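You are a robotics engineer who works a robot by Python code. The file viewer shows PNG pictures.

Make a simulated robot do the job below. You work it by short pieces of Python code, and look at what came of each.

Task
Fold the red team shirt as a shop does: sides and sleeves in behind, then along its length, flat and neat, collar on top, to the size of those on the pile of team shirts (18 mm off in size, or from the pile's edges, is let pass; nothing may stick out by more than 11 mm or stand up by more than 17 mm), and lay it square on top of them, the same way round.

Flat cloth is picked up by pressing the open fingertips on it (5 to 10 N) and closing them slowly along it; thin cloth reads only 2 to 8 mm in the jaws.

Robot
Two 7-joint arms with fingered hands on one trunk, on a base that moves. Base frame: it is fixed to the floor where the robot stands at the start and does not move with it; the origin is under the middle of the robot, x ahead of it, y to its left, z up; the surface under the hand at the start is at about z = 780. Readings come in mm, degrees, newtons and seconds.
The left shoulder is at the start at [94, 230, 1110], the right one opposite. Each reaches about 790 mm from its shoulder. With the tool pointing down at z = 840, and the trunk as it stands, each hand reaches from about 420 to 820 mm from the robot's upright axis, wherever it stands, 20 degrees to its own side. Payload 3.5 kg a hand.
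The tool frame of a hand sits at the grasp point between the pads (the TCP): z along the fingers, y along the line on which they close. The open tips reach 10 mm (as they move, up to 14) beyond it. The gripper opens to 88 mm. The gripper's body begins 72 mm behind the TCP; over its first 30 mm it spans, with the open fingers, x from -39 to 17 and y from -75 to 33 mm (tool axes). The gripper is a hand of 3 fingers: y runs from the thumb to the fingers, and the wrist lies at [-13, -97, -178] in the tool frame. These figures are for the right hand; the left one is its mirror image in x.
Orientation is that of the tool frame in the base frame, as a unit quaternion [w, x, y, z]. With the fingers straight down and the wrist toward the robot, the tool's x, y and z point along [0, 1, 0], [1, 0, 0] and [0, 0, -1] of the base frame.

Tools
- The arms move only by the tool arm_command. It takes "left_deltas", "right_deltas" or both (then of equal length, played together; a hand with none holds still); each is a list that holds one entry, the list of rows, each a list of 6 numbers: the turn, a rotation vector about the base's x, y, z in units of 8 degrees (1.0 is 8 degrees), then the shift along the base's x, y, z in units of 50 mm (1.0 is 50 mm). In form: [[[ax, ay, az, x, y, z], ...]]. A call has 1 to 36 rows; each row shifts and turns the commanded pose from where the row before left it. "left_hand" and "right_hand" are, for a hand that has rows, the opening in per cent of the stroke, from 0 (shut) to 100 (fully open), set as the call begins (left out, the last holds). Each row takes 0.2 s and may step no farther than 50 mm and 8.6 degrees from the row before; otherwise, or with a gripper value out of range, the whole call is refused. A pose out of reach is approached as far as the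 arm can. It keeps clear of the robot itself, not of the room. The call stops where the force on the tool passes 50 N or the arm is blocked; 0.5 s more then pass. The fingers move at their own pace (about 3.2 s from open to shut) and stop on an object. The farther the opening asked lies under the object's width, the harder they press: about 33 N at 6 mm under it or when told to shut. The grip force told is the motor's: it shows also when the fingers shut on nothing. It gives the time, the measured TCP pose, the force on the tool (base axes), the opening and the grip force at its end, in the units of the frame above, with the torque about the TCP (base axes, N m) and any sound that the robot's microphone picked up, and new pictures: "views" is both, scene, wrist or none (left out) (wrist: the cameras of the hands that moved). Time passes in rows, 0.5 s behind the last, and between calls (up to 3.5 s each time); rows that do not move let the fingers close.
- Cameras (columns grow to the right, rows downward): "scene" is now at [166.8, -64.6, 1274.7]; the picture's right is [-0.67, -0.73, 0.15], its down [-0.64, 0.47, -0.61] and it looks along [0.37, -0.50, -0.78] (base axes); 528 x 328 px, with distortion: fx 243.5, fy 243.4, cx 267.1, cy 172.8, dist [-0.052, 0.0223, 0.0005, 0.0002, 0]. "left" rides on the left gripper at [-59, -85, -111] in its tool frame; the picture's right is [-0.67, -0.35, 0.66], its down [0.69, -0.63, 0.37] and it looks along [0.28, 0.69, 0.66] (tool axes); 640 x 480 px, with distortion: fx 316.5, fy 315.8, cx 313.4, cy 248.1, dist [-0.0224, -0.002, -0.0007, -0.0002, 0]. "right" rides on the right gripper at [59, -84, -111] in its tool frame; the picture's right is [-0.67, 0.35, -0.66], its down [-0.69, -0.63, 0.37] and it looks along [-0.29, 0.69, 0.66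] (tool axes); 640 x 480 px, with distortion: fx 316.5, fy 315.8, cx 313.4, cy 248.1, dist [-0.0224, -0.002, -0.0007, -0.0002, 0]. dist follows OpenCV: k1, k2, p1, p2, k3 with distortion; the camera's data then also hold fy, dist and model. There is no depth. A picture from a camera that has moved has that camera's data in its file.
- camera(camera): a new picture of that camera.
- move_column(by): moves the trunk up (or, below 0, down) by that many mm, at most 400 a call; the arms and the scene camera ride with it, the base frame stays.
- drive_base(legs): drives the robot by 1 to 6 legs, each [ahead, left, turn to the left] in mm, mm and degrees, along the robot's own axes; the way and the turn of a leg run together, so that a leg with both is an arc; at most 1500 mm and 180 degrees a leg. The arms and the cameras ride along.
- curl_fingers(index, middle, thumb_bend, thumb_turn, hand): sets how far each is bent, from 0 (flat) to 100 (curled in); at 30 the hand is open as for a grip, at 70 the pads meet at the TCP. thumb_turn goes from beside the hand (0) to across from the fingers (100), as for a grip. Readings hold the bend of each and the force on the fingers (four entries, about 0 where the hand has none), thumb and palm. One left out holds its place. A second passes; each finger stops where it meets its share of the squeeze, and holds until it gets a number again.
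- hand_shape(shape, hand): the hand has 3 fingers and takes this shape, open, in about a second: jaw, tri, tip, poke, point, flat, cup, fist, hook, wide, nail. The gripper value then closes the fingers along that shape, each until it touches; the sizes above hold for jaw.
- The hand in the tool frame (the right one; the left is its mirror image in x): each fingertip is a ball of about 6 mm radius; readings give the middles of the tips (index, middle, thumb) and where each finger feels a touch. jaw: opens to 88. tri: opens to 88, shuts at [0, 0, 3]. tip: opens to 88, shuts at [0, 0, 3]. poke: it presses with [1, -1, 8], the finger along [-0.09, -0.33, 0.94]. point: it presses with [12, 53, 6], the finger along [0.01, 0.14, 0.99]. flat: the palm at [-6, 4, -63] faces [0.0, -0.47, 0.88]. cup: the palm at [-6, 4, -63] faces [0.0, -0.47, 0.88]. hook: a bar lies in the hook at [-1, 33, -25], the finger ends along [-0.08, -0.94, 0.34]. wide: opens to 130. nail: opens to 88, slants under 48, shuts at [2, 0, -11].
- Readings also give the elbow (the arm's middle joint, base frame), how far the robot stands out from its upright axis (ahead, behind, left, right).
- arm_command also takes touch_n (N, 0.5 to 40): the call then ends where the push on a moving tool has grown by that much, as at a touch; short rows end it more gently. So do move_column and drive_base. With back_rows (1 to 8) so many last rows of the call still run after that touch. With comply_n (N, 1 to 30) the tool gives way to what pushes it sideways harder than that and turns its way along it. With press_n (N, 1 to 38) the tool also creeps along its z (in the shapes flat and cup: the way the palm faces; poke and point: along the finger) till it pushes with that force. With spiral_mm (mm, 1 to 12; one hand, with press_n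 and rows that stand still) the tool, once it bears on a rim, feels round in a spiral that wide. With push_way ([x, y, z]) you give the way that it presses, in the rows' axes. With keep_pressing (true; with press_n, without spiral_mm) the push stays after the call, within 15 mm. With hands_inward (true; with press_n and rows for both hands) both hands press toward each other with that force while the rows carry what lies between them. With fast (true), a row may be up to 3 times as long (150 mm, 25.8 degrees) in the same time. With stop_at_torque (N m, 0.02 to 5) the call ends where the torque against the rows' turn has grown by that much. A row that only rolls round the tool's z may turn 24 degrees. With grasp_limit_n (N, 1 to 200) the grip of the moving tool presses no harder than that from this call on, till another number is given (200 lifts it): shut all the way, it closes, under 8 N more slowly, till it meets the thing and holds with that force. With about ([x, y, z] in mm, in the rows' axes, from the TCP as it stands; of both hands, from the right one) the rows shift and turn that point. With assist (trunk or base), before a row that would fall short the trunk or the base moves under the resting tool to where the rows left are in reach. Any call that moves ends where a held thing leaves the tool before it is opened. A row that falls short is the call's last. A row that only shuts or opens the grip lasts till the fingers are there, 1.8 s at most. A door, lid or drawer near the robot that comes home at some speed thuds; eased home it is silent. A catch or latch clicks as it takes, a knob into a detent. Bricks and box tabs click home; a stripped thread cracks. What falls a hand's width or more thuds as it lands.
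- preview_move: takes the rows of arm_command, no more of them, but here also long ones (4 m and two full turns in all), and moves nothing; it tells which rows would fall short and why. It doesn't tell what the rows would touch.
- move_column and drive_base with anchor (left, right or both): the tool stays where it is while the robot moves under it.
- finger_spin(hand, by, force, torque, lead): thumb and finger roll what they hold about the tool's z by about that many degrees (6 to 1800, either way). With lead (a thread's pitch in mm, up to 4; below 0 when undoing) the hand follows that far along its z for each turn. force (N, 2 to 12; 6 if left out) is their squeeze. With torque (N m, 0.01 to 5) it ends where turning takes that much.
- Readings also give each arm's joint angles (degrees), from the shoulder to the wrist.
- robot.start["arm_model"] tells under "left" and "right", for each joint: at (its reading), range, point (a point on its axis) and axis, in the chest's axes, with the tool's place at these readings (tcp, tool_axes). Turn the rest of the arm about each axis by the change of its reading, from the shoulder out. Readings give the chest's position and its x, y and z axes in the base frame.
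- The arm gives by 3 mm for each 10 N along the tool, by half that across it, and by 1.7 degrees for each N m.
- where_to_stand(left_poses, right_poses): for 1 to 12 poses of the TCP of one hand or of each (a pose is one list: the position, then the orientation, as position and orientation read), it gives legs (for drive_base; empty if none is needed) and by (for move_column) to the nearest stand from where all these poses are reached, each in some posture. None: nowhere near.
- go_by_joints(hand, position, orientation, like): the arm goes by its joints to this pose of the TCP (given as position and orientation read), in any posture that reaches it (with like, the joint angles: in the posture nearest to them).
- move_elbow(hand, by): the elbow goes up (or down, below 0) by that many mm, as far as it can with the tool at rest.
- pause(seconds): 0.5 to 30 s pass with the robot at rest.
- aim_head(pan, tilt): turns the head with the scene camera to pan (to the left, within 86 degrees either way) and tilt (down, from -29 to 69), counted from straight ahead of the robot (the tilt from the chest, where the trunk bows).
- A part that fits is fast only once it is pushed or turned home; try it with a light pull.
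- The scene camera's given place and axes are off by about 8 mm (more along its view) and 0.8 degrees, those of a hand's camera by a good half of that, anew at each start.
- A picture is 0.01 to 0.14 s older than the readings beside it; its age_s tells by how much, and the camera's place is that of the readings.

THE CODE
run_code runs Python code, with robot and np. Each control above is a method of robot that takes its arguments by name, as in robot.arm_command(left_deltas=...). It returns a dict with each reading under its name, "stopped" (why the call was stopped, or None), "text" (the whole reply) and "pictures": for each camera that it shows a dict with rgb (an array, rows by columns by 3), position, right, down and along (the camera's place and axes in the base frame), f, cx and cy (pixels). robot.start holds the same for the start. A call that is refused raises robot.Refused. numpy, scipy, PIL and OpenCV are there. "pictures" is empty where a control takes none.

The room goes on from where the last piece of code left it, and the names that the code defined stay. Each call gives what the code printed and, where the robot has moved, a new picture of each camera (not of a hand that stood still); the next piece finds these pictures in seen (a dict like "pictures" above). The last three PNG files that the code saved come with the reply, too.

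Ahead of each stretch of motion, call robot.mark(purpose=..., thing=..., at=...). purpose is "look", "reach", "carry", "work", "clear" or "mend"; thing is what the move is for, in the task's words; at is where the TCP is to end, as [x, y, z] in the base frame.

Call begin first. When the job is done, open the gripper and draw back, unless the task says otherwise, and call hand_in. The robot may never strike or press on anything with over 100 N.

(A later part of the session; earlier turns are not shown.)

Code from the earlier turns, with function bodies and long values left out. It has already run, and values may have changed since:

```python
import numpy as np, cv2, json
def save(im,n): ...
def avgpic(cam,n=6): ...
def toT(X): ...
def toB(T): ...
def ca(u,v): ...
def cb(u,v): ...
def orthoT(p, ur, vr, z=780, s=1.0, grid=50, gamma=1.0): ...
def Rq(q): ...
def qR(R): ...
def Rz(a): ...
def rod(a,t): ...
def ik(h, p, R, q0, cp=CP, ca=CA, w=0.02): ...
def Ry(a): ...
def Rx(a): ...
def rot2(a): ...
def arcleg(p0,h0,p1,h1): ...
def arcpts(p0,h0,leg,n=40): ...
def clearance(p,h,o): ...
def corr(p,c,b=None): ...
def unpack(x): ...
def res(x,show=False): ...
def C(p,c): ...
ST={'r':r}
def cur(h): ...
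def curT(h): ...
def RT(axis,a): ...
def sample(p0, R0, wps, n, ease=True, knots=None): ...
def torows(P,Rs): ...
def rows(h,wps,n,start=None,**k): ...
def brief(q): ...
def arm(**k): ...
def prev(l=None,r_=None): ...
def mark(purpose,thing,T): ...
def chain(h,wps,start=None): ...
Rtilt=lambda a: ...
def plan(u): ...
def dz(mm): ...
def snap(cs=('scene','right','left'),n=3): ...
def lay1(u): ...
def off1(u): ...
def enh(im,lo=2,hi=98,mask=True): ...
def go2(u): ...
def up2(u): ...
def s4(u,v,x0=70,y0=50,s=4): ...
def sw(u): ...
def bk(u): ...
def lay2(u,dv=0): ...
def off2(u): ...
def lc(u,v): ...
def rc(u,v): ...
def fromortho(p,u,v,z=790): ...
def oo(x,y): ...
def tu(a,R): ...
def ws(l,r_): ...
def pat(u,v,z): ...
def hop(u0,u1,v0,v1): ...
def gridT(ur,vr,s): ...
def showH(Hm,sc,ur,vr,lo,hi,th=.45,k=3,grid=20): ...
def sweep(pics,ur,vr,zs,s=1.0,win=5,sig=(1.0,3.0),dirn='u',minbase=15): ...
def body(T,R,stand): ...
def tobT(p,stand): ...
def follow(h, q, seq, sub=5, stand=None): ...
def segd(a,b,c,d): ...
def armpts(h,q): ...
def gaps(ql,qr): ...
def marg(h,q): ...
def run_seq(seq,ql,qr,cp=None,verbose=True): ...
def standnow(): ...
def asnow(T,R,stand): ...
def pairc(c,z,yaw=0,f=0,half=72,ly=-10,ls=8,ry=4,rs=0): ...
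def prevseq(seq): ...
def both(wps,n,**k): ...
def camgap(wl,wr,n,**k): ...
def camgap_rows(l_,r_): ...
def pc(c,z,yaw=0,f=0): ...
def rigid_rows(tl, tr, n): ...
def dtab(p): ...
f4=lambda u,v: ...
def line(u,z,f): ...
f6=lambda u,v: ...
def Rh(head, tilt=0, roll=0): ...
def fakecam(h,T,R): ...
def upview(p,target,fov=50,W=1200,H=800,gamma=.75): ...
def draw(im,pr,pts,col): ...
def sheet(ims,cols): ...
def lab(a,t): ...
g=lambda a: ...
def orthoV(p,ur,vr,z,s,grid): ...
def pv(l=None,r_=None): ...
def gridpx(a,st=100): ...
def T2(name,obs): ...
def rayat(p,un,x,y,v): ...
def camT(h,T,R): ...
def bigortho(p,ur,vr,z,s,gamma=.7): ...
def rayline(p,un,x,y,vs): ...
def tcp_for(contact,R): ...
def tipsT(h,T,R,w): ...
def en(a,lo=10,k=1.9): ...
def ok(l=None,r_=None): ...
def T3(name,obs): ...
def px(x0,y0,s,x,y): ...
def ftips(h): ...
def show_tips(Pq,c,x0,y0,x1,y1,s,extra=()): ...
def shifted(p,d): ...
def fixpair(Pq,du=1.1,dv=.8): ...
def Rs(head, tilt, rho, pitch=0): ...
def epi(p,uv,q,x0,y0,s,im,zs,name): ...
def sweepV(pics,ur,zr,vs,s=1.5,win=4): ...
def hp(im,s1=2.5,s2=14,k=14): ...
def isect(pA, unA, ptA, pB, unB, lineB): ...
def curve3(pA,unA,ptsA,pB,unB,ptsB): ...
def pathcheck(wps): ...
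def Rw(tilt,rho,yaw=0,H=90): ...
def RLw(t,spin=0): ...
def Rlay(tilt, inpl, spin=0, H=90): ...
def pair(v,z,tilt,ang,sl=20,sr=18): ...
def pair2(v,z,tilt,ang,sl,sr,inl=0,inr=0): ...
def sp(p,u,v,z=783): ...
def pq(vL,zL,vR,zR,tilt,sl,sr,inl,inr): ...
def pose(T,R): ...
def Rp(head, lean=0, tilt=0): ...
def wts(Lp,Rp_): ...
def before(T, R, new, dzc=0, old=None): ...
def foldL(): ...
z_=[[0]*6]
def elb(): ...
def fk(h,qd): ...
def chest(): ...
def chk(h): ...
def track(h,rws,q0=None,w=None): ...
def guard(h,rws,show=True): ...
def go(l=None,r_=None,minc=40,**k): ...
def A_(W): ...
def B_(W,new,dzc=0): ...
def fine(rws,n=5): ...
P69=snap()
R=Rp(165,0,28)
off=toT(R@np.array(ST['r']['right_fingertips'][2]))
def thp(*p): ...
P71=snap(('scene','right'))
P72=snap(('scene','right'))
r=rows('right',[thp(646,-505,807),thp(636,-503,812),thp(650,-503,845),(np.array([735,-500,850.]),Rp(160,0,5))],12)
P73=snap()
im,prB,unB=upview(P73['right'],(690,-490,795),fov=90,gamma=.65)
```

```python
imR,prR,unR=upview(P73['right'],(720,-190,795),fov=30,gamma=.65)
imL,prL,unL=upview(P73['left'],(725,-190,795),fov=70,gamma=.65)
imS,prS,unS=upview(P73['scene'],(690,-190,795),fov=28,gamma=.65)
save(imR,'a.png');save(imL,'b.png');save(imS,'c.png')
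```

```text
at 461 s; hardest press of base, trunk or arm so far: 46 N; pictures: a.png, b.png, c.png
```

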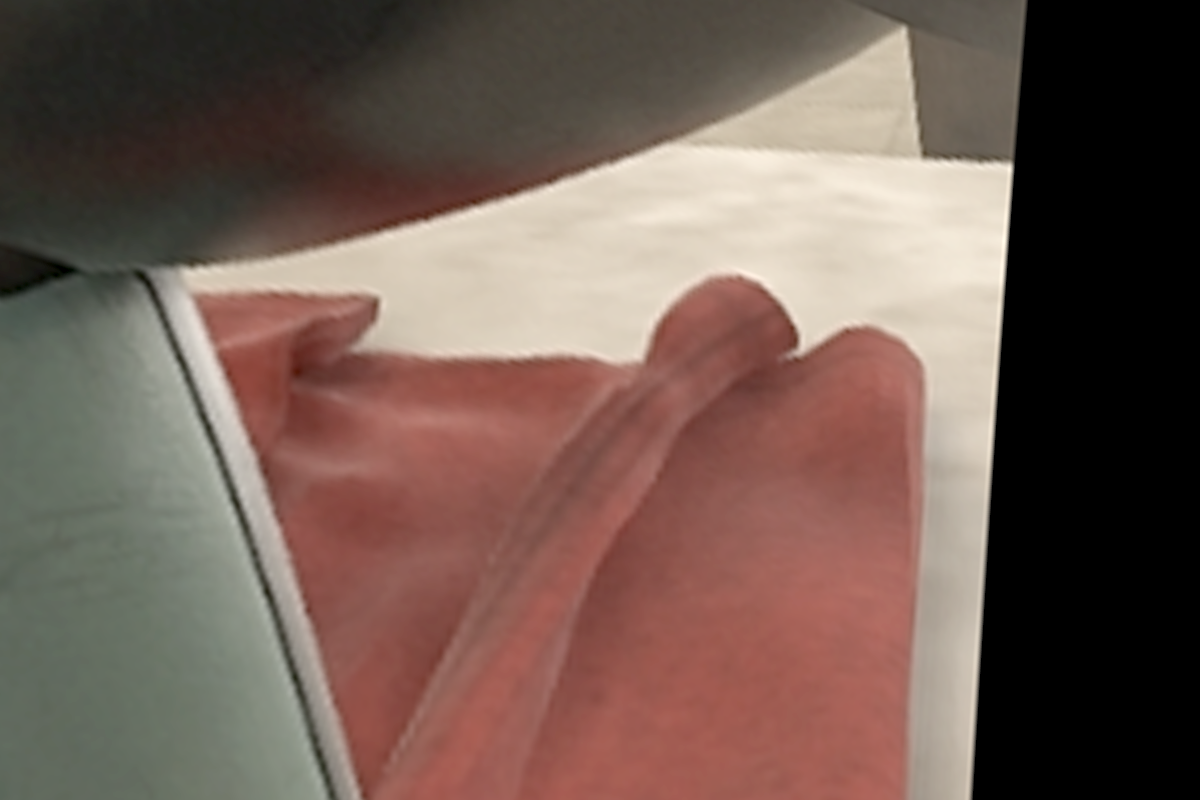

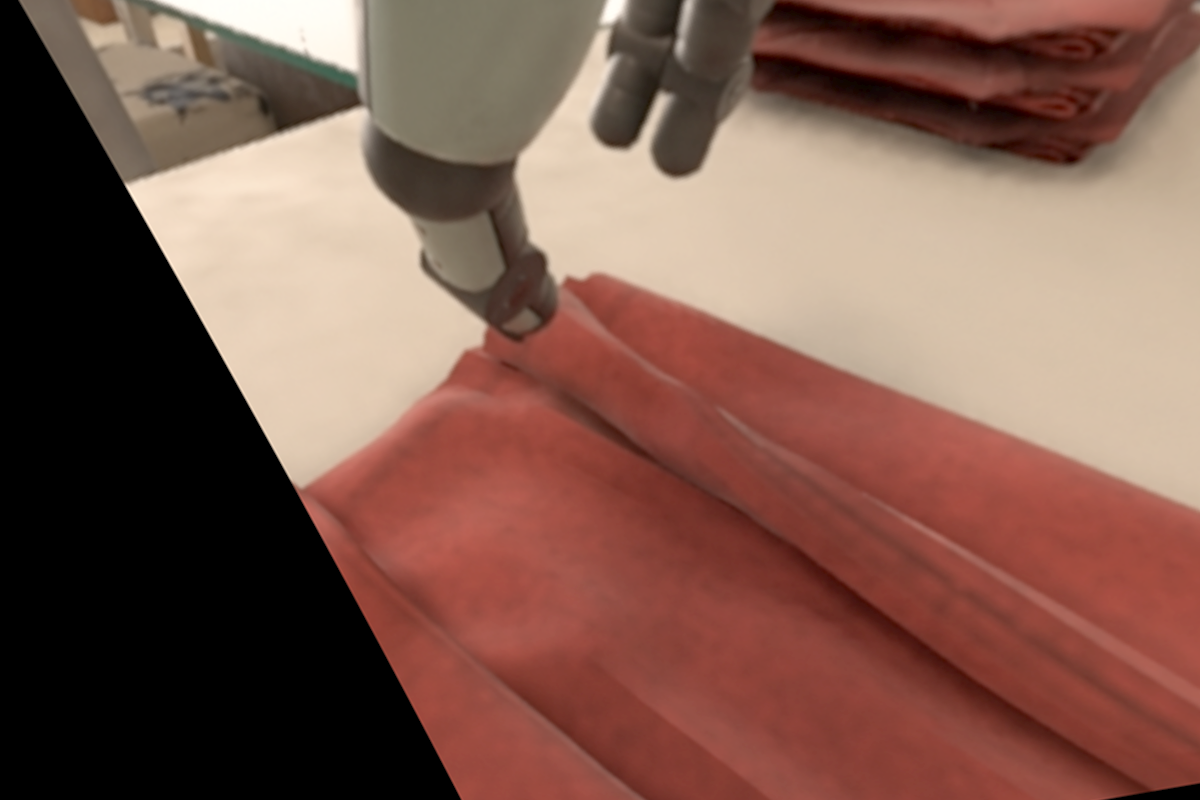

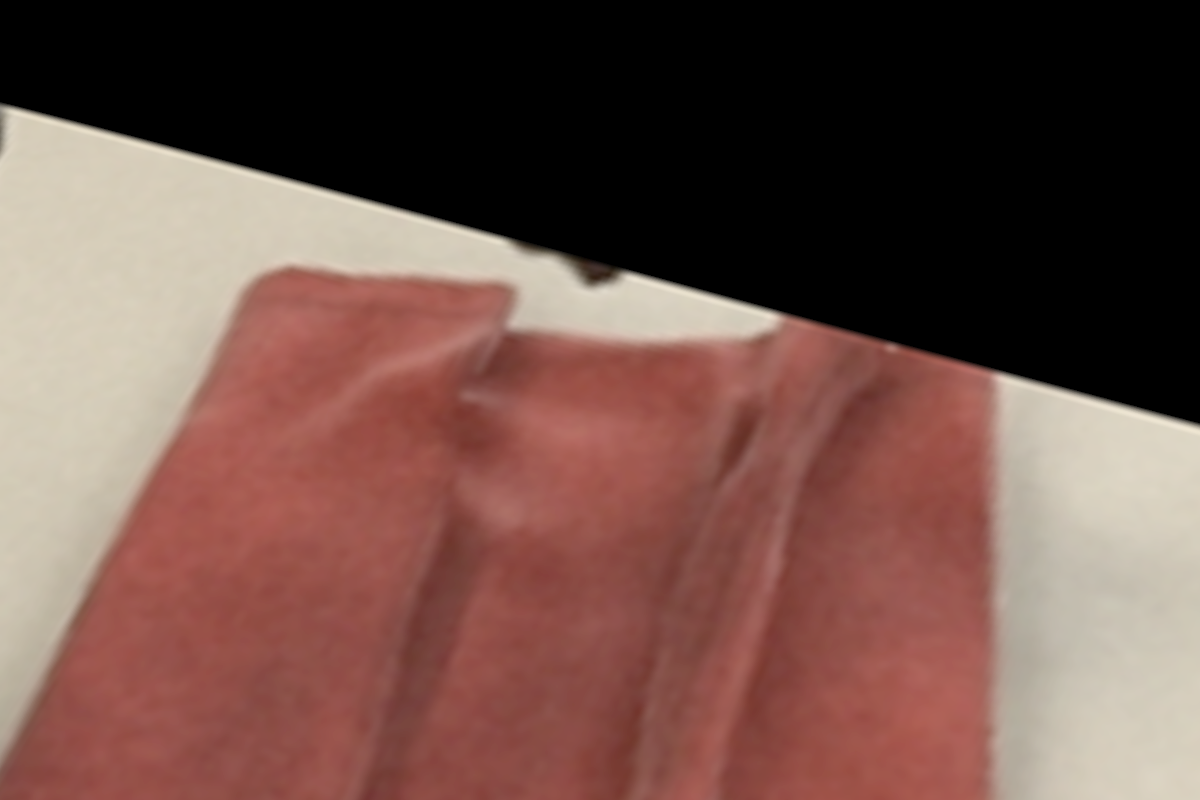

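```python
PR,PL,PS=P73['right'],P73['left'],P73['scene']
T2('roll corner',[(PR,unR,798,345),(PL,unL,567,280)])
T2('right fold corner top',[(PR,unR,865,326),(PL,unL,598,274)])
T2('left flap corner',[(PR,unR,380,297),(PS,unS,516,287)])
print('seam')
curve3(PL,unL,[(760,455),(850,530),(950,590),(1050,655),(1150,715)],PR,unR,[(770,315),(700,358),(640,405),(570,495),(510,570),(450,680),(400,770)])
print('roll +u edge')
curve3(PR,unR,[(780,358),(690,420),(640,495),(595,570),(545,710)],PS,unS,[(895,348),(830,420),(800,480),(780,570),(750,690),(720,800)])
print('roll -u edge')
curve3(PL,unL,[(487,348),(560,385),(650,455),(800,550),(1000,690)],PS,unS,[(785,315),(765,390),(715,490),(680,590),(645,720),(630,800)])
for lean,tilt in [(12,-5),(15,-12),(20,-15)]:
    R_=Rp(5,lean,tilt);f=toT(R_@np.array([2,29,3.]))
    l=rows('left',[(np.array([765,-175,825.])-f,R_),(np.array([762,-175,800.])-f,R_),(np.array([690,-175,805.])-f,R_)],12)
    print(lean,tilt,ok(l));guard('left',l);print(camgap_rows(l,z_*12).min())
```

```text
roll corner [ 754.4 -151.3  797.7] [2.2, 2.2]
right fold corner top [ 766.5 -152.3  799.3] [1.7, 1.7]
left flap corner [ 664.3 -158.5  801.7] [1.4, 1.4]
seam
(760, 455) [([729.0, -233.0, 801.0], [598.0, 459.0])]
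(850, 530) [([725.0, -257.0, 798.0], [543.0, 528.0])]
(950, 590) [([724.0, -279.0, 798.0], [504.0, 582.0])]
(1050, 655) [([723.0, -298.0, 796.0], [468.0, 646.0])]
(1150, 715) [([723.0, -315.0, 795.0], [438.0, 702.0])]
roll +u edge
(780, 358) [([752.0, -168.0, 798.0], [880.0, 364.0])]
(690, 420) [([741.0, -207.0, 799.0], [810.0, 461.0])]
(640, 495) [([740.0, -249.0, 802.0], [778.0, 578.0])]
(595, 570) [([739.0, -282.0, 803.0], [751.0, 685.0])]
(545, 710) [([736.0, -299.0, 788.0], [720.0, 800.0])]
roll -u edge
(487, 348) [([726.0, -147.0, 790.0], [781.0, 329.0])]
(560, 385) [([726.0, -175.0, 792.0], [764.0, 393.0])]
(650, 455) [([721.0, -209.0, 791.0], [719.0, 482.0])]
(800, 550) [([719.0, -251.0, 792.0], [676.0, 604.0])]
(1000, 690) [([719.0, -294.0, 786.0], [635.0, 771.0])]
12 -5 True
left elbow clearance 187 end elbow [ 397. -412. 1104.] q [ 125.   70. -118.   90.  -57.   39.  116.]
347.0
15 -12 True
left elbow clearance 188 end elbow [ 421. -413. 1131.] q [ 133.   65. -127.   92.  -63.   36.  127.]
335.0
20 -15 True
left elbow clearance 188 end elbow [ 439. -418. 1154.] q [ 140.   62. -136.   96.  -67.   28.  138.]
324.0
at 461 s; hardest press of base, trunk or arm so far: 46 N; pictures: scene
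```

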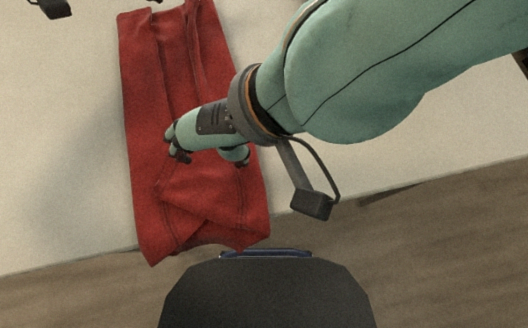

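```python
RL=Rp(5,15,-15);f=toT(RL@np.array([2,36.5,4.]))
def fp(*p): return (np.array(p,float)-f,RL)
mark('work','right side seam of the red shirt',fp(695,-183,802)[0])
l=rows('left',[fp(765,-183,835),fp(764,-183,812),fp(759,-183,800)],9)
q=go(l,None,left_hand=70)
print([t.round() for t in ftips('left')])
P74=snap(n=2)
imL,prL,unL=upview(P74['left'],(725,-190,795),fov=70,gamma=.65)
imR,prR,unR=upview(P74['right'],(720,-190,795),fov=30,gamma=.65)
save(imL,'a.png');save(imR,'b.png')
```

```text
left elbow clearance 188 end elbow [ 481. -401. 1142.] q [ 136.   54. -129.   89.  -65.   36.  138.]
t 463.2 stopped None {"left joints allow a turn about the tool's z of": [90.0, -10.0], 'hardest press of base, trunk or arm so far': '46 N', 'stops so far': 1}
left T [ 725.2 -191.5  811.8] zT [-0.25  0.23 -0.94] yT [ 0.96  0.15 -0.22] F_T [0.5 1.2 0.6] w 63.0 g 0.0 ff [0.0, 0.1, 0.1, 0.1, 0.1, 0.0] q [ 136.   54. -128.   90.  -65.   35.  138.]
right T [ 734.9 -500.3  849.9] zT [-0.09  0.03 -1.  ] yT [-0.93  0.34  0.09] F_T [-0.2 -1.8  1.1] w 51.8 g 0.0 ff [0.0, 0.0, 0.1, 0.0, 0.0, 0.1] q [ 165.   34. -130.  134.  142.   14.  -16.]
elbows L [ 483. -405. 1144.] R [ 996. -597. 1256.]
[array([ 761., -190.,  798.]), array([ 759., -178.,  803.]), array([ 688., -196.,  817.])]
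at 463 s; hardest press of base, trunk or arm so far: 46 N; pictures: scene, left, a.png, b.png
```

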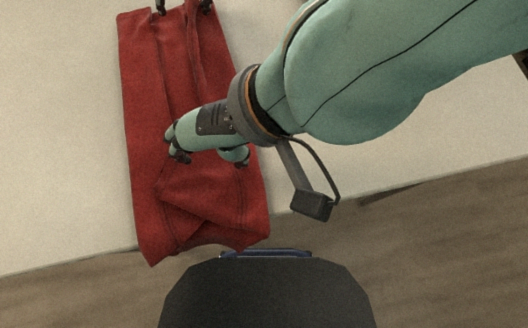

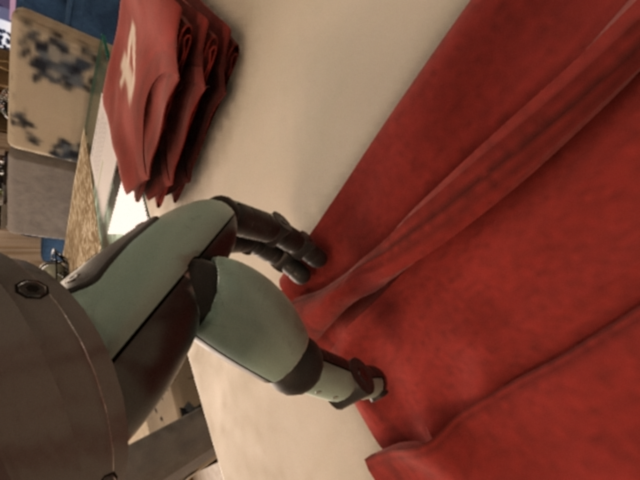

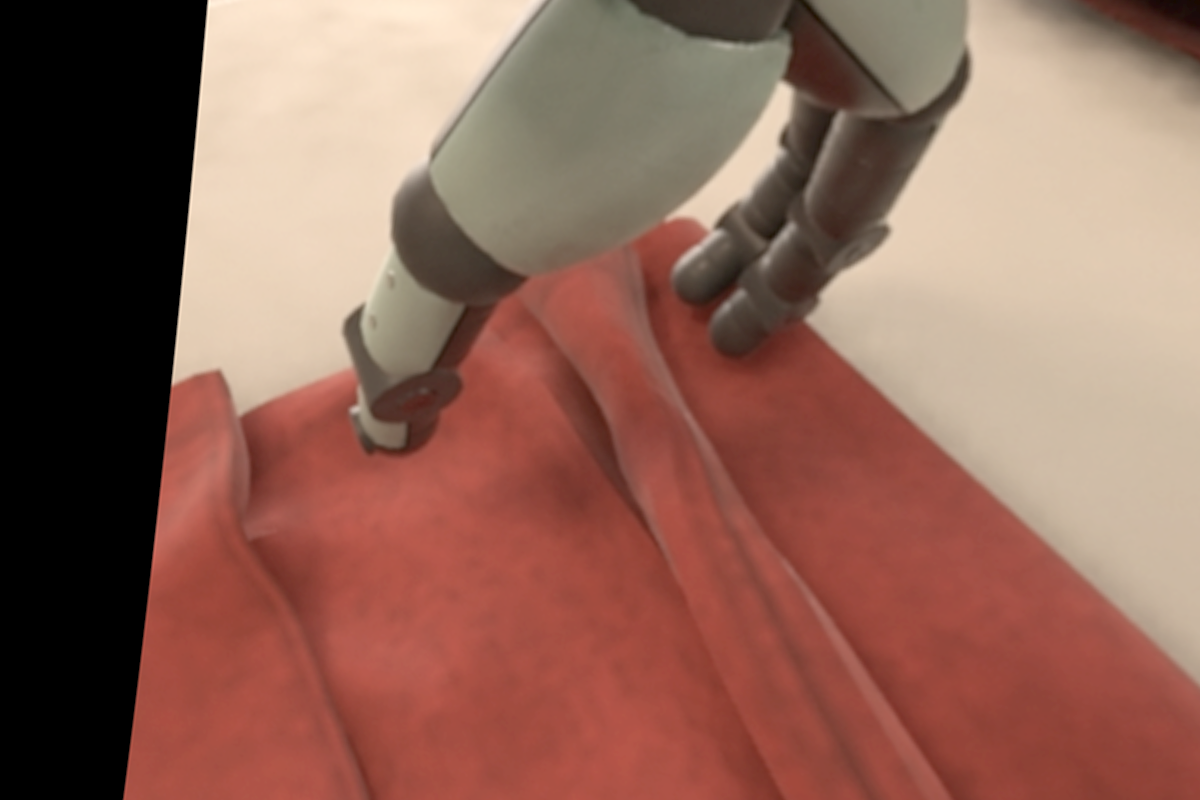

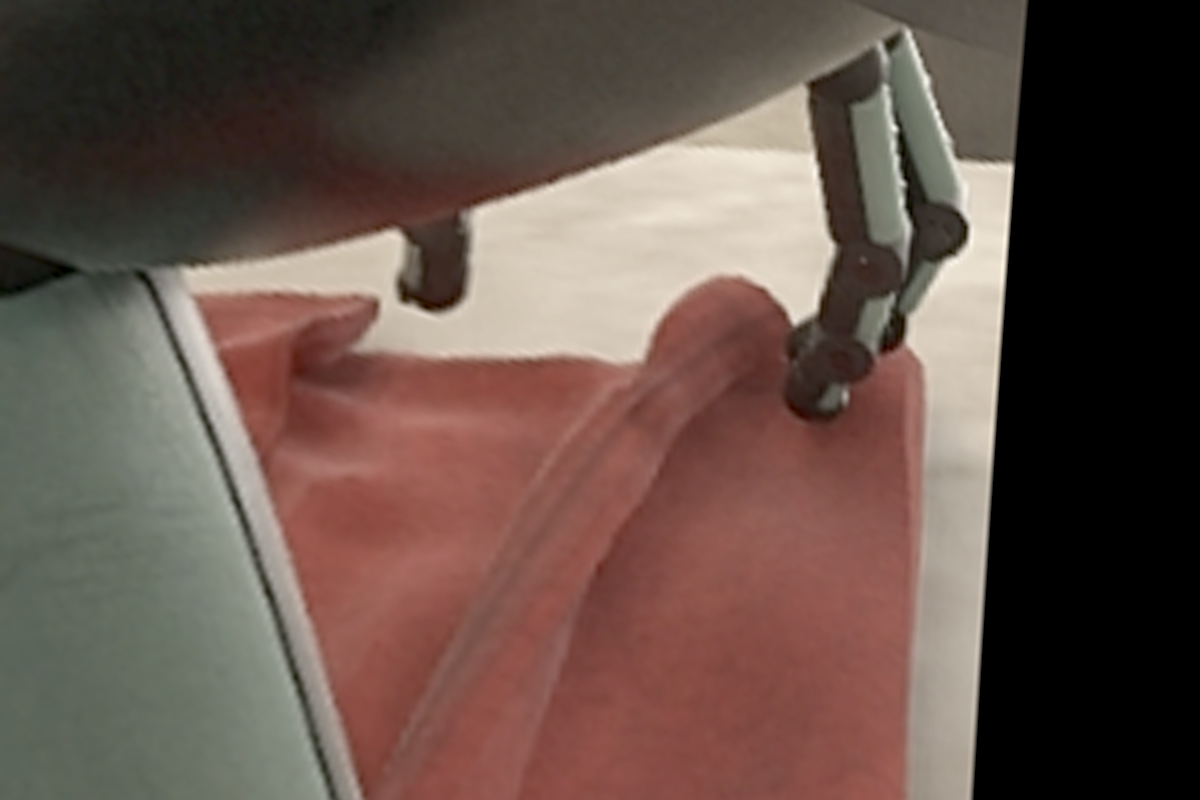

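```python
l=rows('left',[fp(745,-182,799),fp(732,-182,801),fp(718,-182,803)],7)
q=go(l,None)
P75=snap(n=2)
imL,prL,unL=upview(P75['left'],(715,-210,795),fov=90,gamma=.65)
imR,prR,unR=upview(P75['right'],(720,-190,795),fov=30,gamma=.65)
save(imL,'a.png');save(imR,'b.png')
```

```text
left elbow clearance 225 end elbow [ 448. -410. 1143.] q [ 136.   60. -130.   93.  -65.   36.  134.]
t 465.1 stopped None {"left joints allow a turn about the tool's z of": [330.0, -10.0], 'hardest press of base, trunk or arm so far': '46 N', 'stops so far': 1}
left T [ 684.5 -189.9  814.5] zT [-0.25  0.23 -0.94] yT [ 0.96  0.14 -0.23] F_T [ 0.7  1.4 -0.3] w 63.0 g 0.0 ff [0.0, 0.0, 0.0, 0.0, 0.0, 0.0] q [ 136.   60. -129.   92.  -65.   37.  133.]
right T [ 734.7 -500.2  849.9] zT [-0.09  0.03 -1.  ] yT [-0.93  0.35  0.09] F_T [-0.3 -1.9  1.2] w 51.8 g 0.0 ff [0.0, 0.0, 0.0, 0.0, 0.0, 0.0] q [ 165.   34. -130.  134.  142.   14.  -16.]
elbows L [ 450. -412. 1143.] R [ 996. -597. 1256.]
at 465 s; hardest press of base, trunk or arm so far: 46 N; pictures: scene, left, a.png, b.png
```

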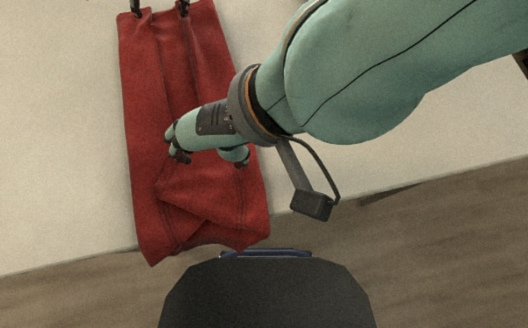

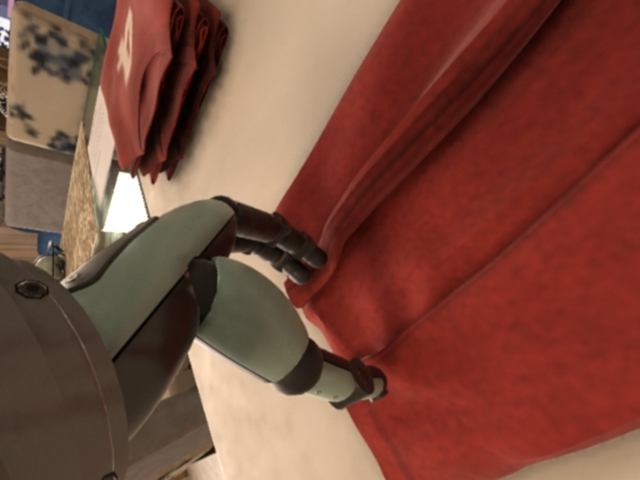

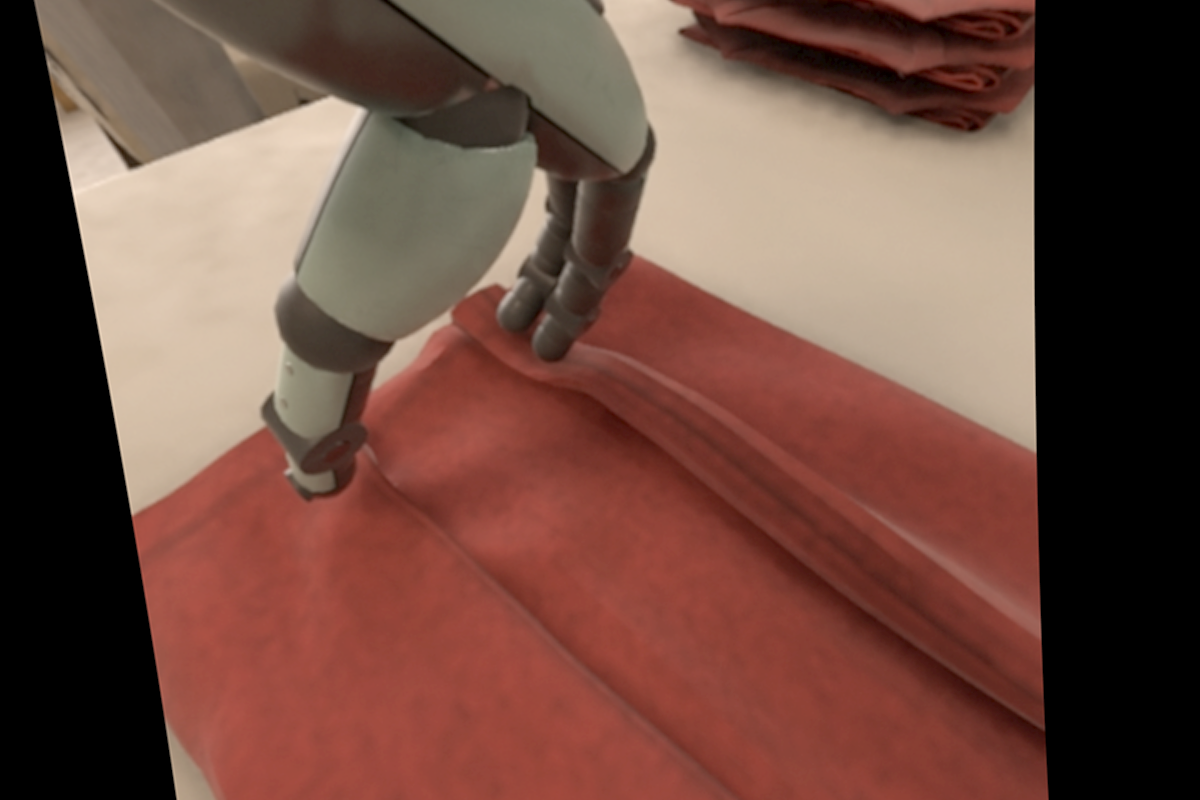

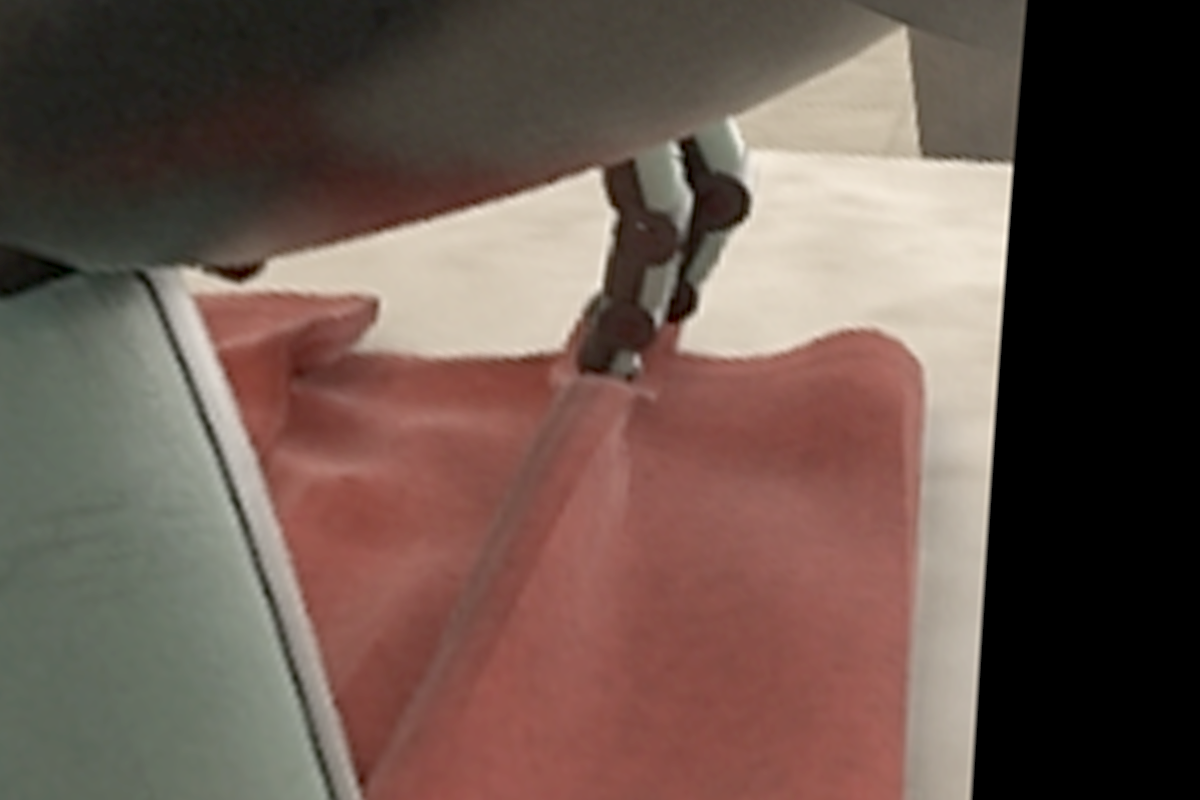

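```python
l=rows('left',[fp(708,-182,800),fp(701,-182,795)],4)
q=go(l,None)
q=arm(left_deltas=z_*4,press_n=4)
print([t.round() for t in ftips('left')])
P76=snap(n=2)
imL,prL,unL=upview(P76['left'],(705,-220,795),fov=90,gamma=.65)
imR,prR,unR=upview(P76['right'],(720,-190,795),fov=30,gamma=.65)
save(imL,'a.png');save(imR,'b.png')
```

```text
left elbow clearance 221 end elbow [ 436. -411. 1139.] q [ 135.   63. -130.   94.  -66.   36.  133.]
t 466.2 stopped None {"left joints allow a turn about the tool's z of": [330.0, -10.0], 'hardest press of base, trunk or arm so far': '46 N', 'stops so far': 1}
left T [ 666.8 -190.2  806.6] zT [-0.26  0.23 -0.94] yT [ 0.96  0.15 -0.23] F_T [0.4 1.7 0.6] w 63.0 g 0.0 ff [0.1, 0.1, 0.0, 0.0, 0.0, 0.1] q [ 136.   63. -130.   94.  -66.   35.  134.]
right T [ 734.6 -500.2  849.8] zT [-0.09  0.03 -1.  ] yT [-0.93  0.35  0.09] F_T [-0.2 -1.8  1.2] w 51.8 g 0.1 ff [0.0, 0.0, 0.1, 0.1, 0.0, 0.0] q [ 165.   34. -130.  134.  142.   14.  -16.]
elbows L [ 439. -414. 1141.] R [ 996. -597. 1256.]
t 467.3 stopped None {'left_mean force': [0.71, 1.16, 0.81], 'right_mean force': [-0.71, -1.68, 1.13], "left joints allow a turn about the tool's z of": [330.0, -10.0], 'hardest press of base, trunk or arm so far': '46 N', 'stops so far': 1}
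left T [ 665.5 -189.1  801.5] zT [-0.26  0.23 -0.94] yT [ 0.96  0.15 -0.23] F_T [1.1 0.5 1. ] w 63.3 g 0.2 ff [0.1, 0.1, 0.1, 0.0, 0.1, 0.1] q [ 135.   62. -130.   94.  -66.   35.  134.]
right T [ 734.8 -500.3  849.9] zT [-0.09  0.03 -1.  ] yT [-0.93  0.34  0.09] F_T [-0.2 -1.8  1.1] w 51.8 g 0.2 ff [0.0, 0.0, 0.0, 0.0, 0.0, 0.0] q [ 165.   34. -130.  134.  142.   14.  -16.]
[array([ 701., -188.,  788.]), array([ 699., -175.,  792.]), array([ 628., -194.,  806.])]
at 467 s; hardest press of base, trunk or arm so far: 46 N; pictures: scene, left, a.png, b.png
```

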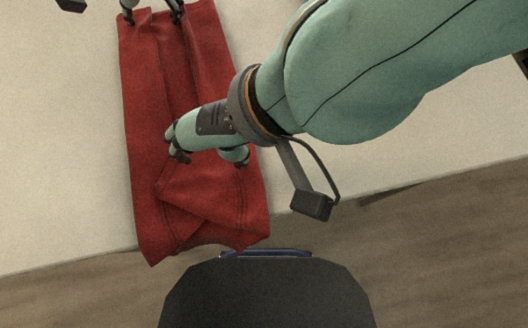

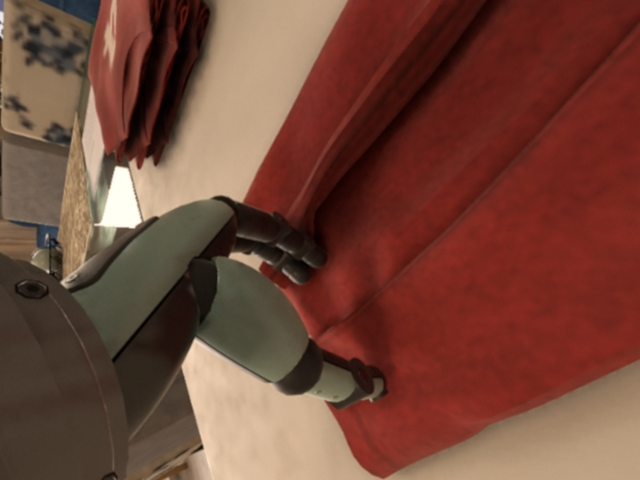

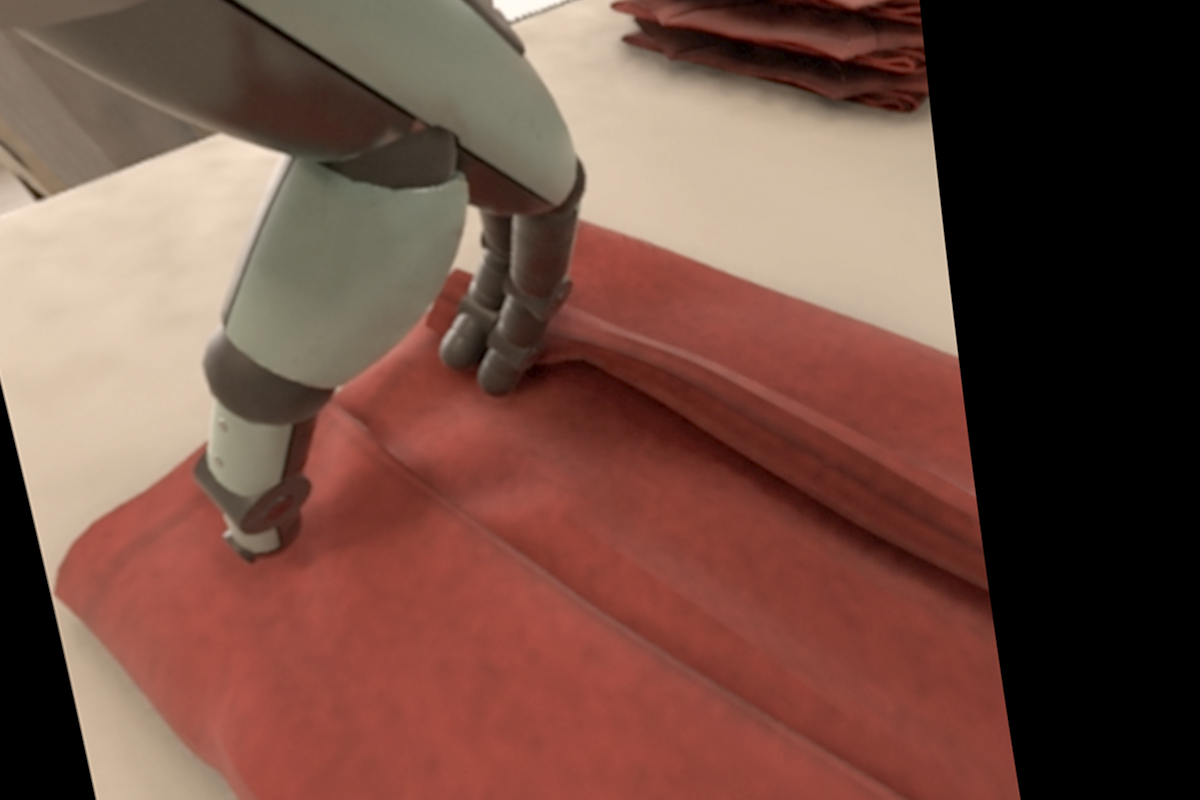

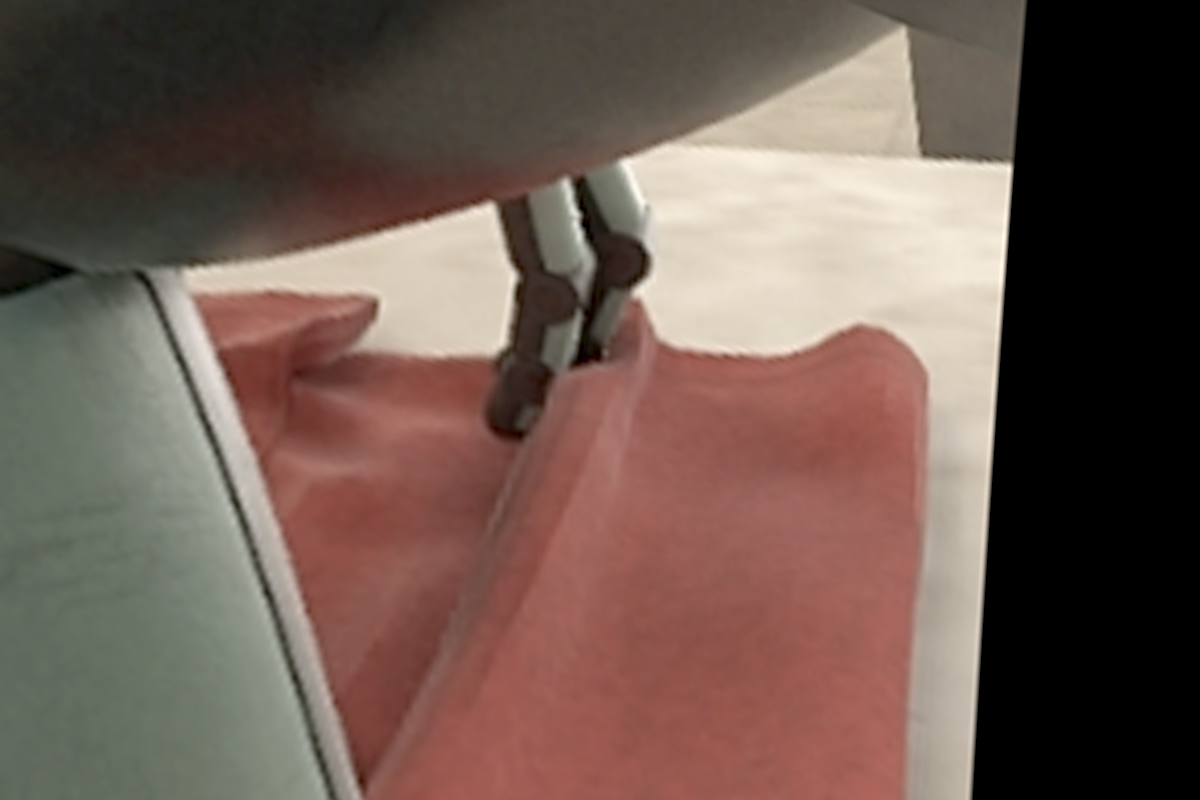

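```python
a1,p1,u1=upview(P69['right'],(720,-610,770),fov=60,gamma=.6)
a2,p2,u2=upview(P73['right'],(700,-610,770),fov=80,gamma=.6)
a3,p3,u3=upview(P73['scene'],(700,-600,770),fov=45,gamma=.6)
save(a1,'a.png');save(a2,'b.png');save(a3,'c.png')
RLp=Rp(88,10,0);RRp=Rp(172,0,0)
l=rows('left',[(curT('left')+np.array([-3,0,35]),cur('left')[1]),(np.array([721,-207,835.]),RLp),(np.array([721,-205,800.]),RLp)],20)
r=rows('right',[(np.array([730,-508,835.]),RRp),(np.array([730,-508,803.]),RRp)],20)
print(ok(l,r));guard('left',l);guard('right',r);print(camgap_rows(l,r).min())
```

```text
NOT OK left hand would fall short: row 11, 12, 13, 14, 15, 16, 17, 19 (row 11: joint 5, 7 at its end (1 is at the shoulder); short by 3.0 mm and 2.0 degrees; another posture of the arm reaches the last pose; with assist the robot looks for a place from which the rows
False
left elbow clearance 221 end elbow [ 550. -425. 1186.] q [ 148.   40. -145.  110.   66.  -49.  143.]
right elbow clearance 251 end elbow [ 986. -552. 1218.] q [ 155.   30. -126.  129.  136.    6.  -20.]
264.0
at 467 s; hardest press of base, trunk or arm so far: 46 N; pictures: scene, a.png, b.png, c.png
```

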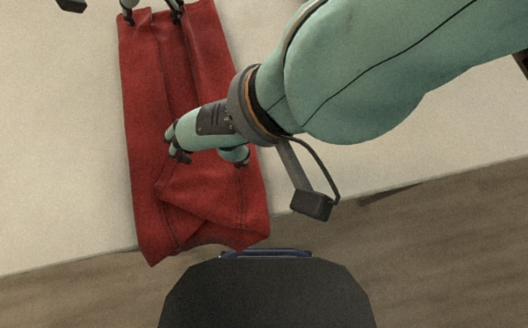

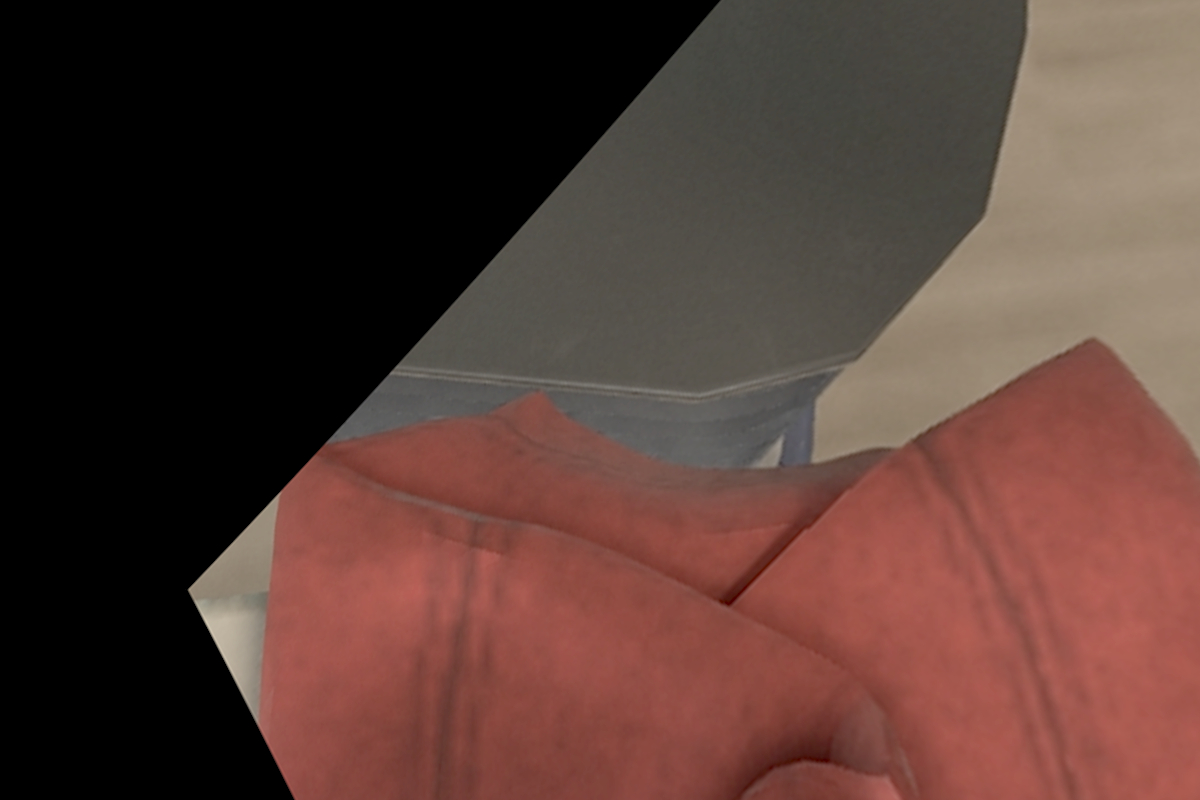

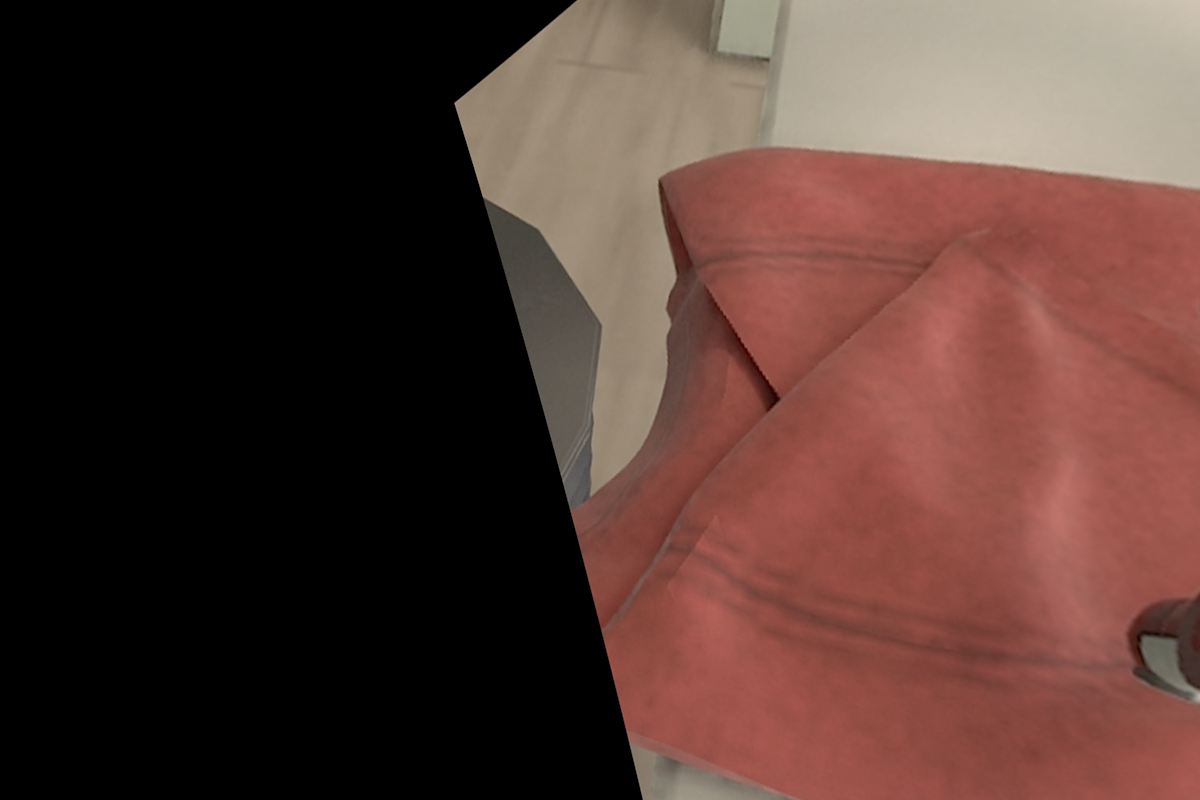

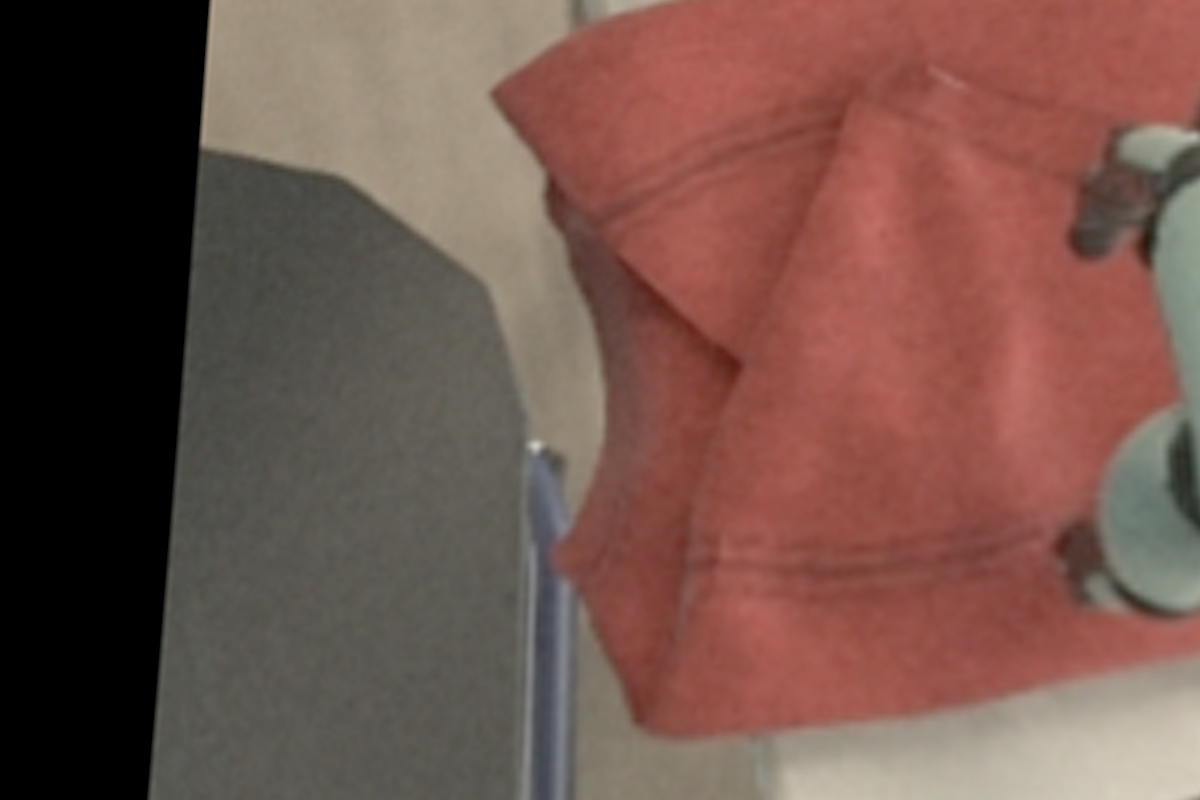

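```python
A1,A2,A3=P69['right'],P73['right'],P73['scene']
T2('left sh corner',[(A1,u1,1093,338),(A2,u2,661,180),(A3,u3,492,93)])
T2('left armhole top',[(A1,u1,915,442),(A2,u2,696,266),(A3,u3,596,228)])
T2('right armhole top',[(A1,u1,478,517),(A2,u2,670,543),(A3,u3,693,558)])
T2('right tip',[(A1,u1,540,392),(A3,u3,551,558)])
T2('right sh corner',[(A1,u1,322,448),(A3,u3,640,722)])
T2('left tip?',[(A2,u2,666,310),(A3,u3,548,205)])
print('neck');curve3(A2,u2,[(668,360),(662,410),(640,455),(600,490)],A3,u3,[(560,235),(590,290),(604,370),(600,460),(580,515),(551,558)])
print('left outer');curve3(A2,u2,[(700,160),(760,147),(900,155),(1100,177)],A3,u3,[(492,93),(540,55),(600,22),(680,0)])
print([(j['range']) for j in robot.start['arm_model']['left']['joints']] if 'joints' in robot.start['arm_model']['left'] else robot.start['arm_model']['left'].keys())
print(standnow(),ST['r']['chest_position'] if 'chest_position' in ST['r'] else [k for k in ST['r'] if 'chest' in k])
```

```text
left sh corner [ 611.6 -609.2  775.5] [0.6, 1.8, 2.3]
left armhole top [ 658.1 -590.4  785.9] [1.3, 1.1, 2.2]
right armhole top [ 746.9 -584.9  790.2] [0.6, 1.7, 2.1]
right tip [ 734.1 -621.2  740.5] [0.4, 0.4]
right sh corner [ 782.1 -607.2  768.9] [0.1, 0.1]
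left tip? [ 629.2 -599.9  727.4] [1.1, 1.1]
neck
(668, 360) [([661.0, -594.0, 740.0], [590.0, 289.0])]
(662, 410) [([660.0, -593.0, 704.0], [595.0, 318.0])]
(640, 455) [([691.0, -597.0, 722.0], [603.0, 403.0])]
(600, 490) [([717.0, -606.0, 746.0], [591.0, 484.0])]
left outer
(700, 160) [([608.0, -595.0, 784.0], [545.0, 52.0])]
(760, 147) [([606.0, -576.0, 791.0], [614.0, 18.0])]
(900, 155) [([612.0, -548.0, 802.0], [680.0, 0.0])]
(1100, 177) [([660.0, -543.0, 859.0], [680.0, 0.0])]
dict_keys(['at', 'range', 'point', 'axis', 'slides', 'tcp', 'tool_axes'])
(np.float64(724.8478908307322), np.float64(-853.9260536827758), 76.8) ['chest position', 'chest axes']
at 467 s; hardest press of base, trunk or arm so far: 46 N; pictures: none, as the robot has not moved
```

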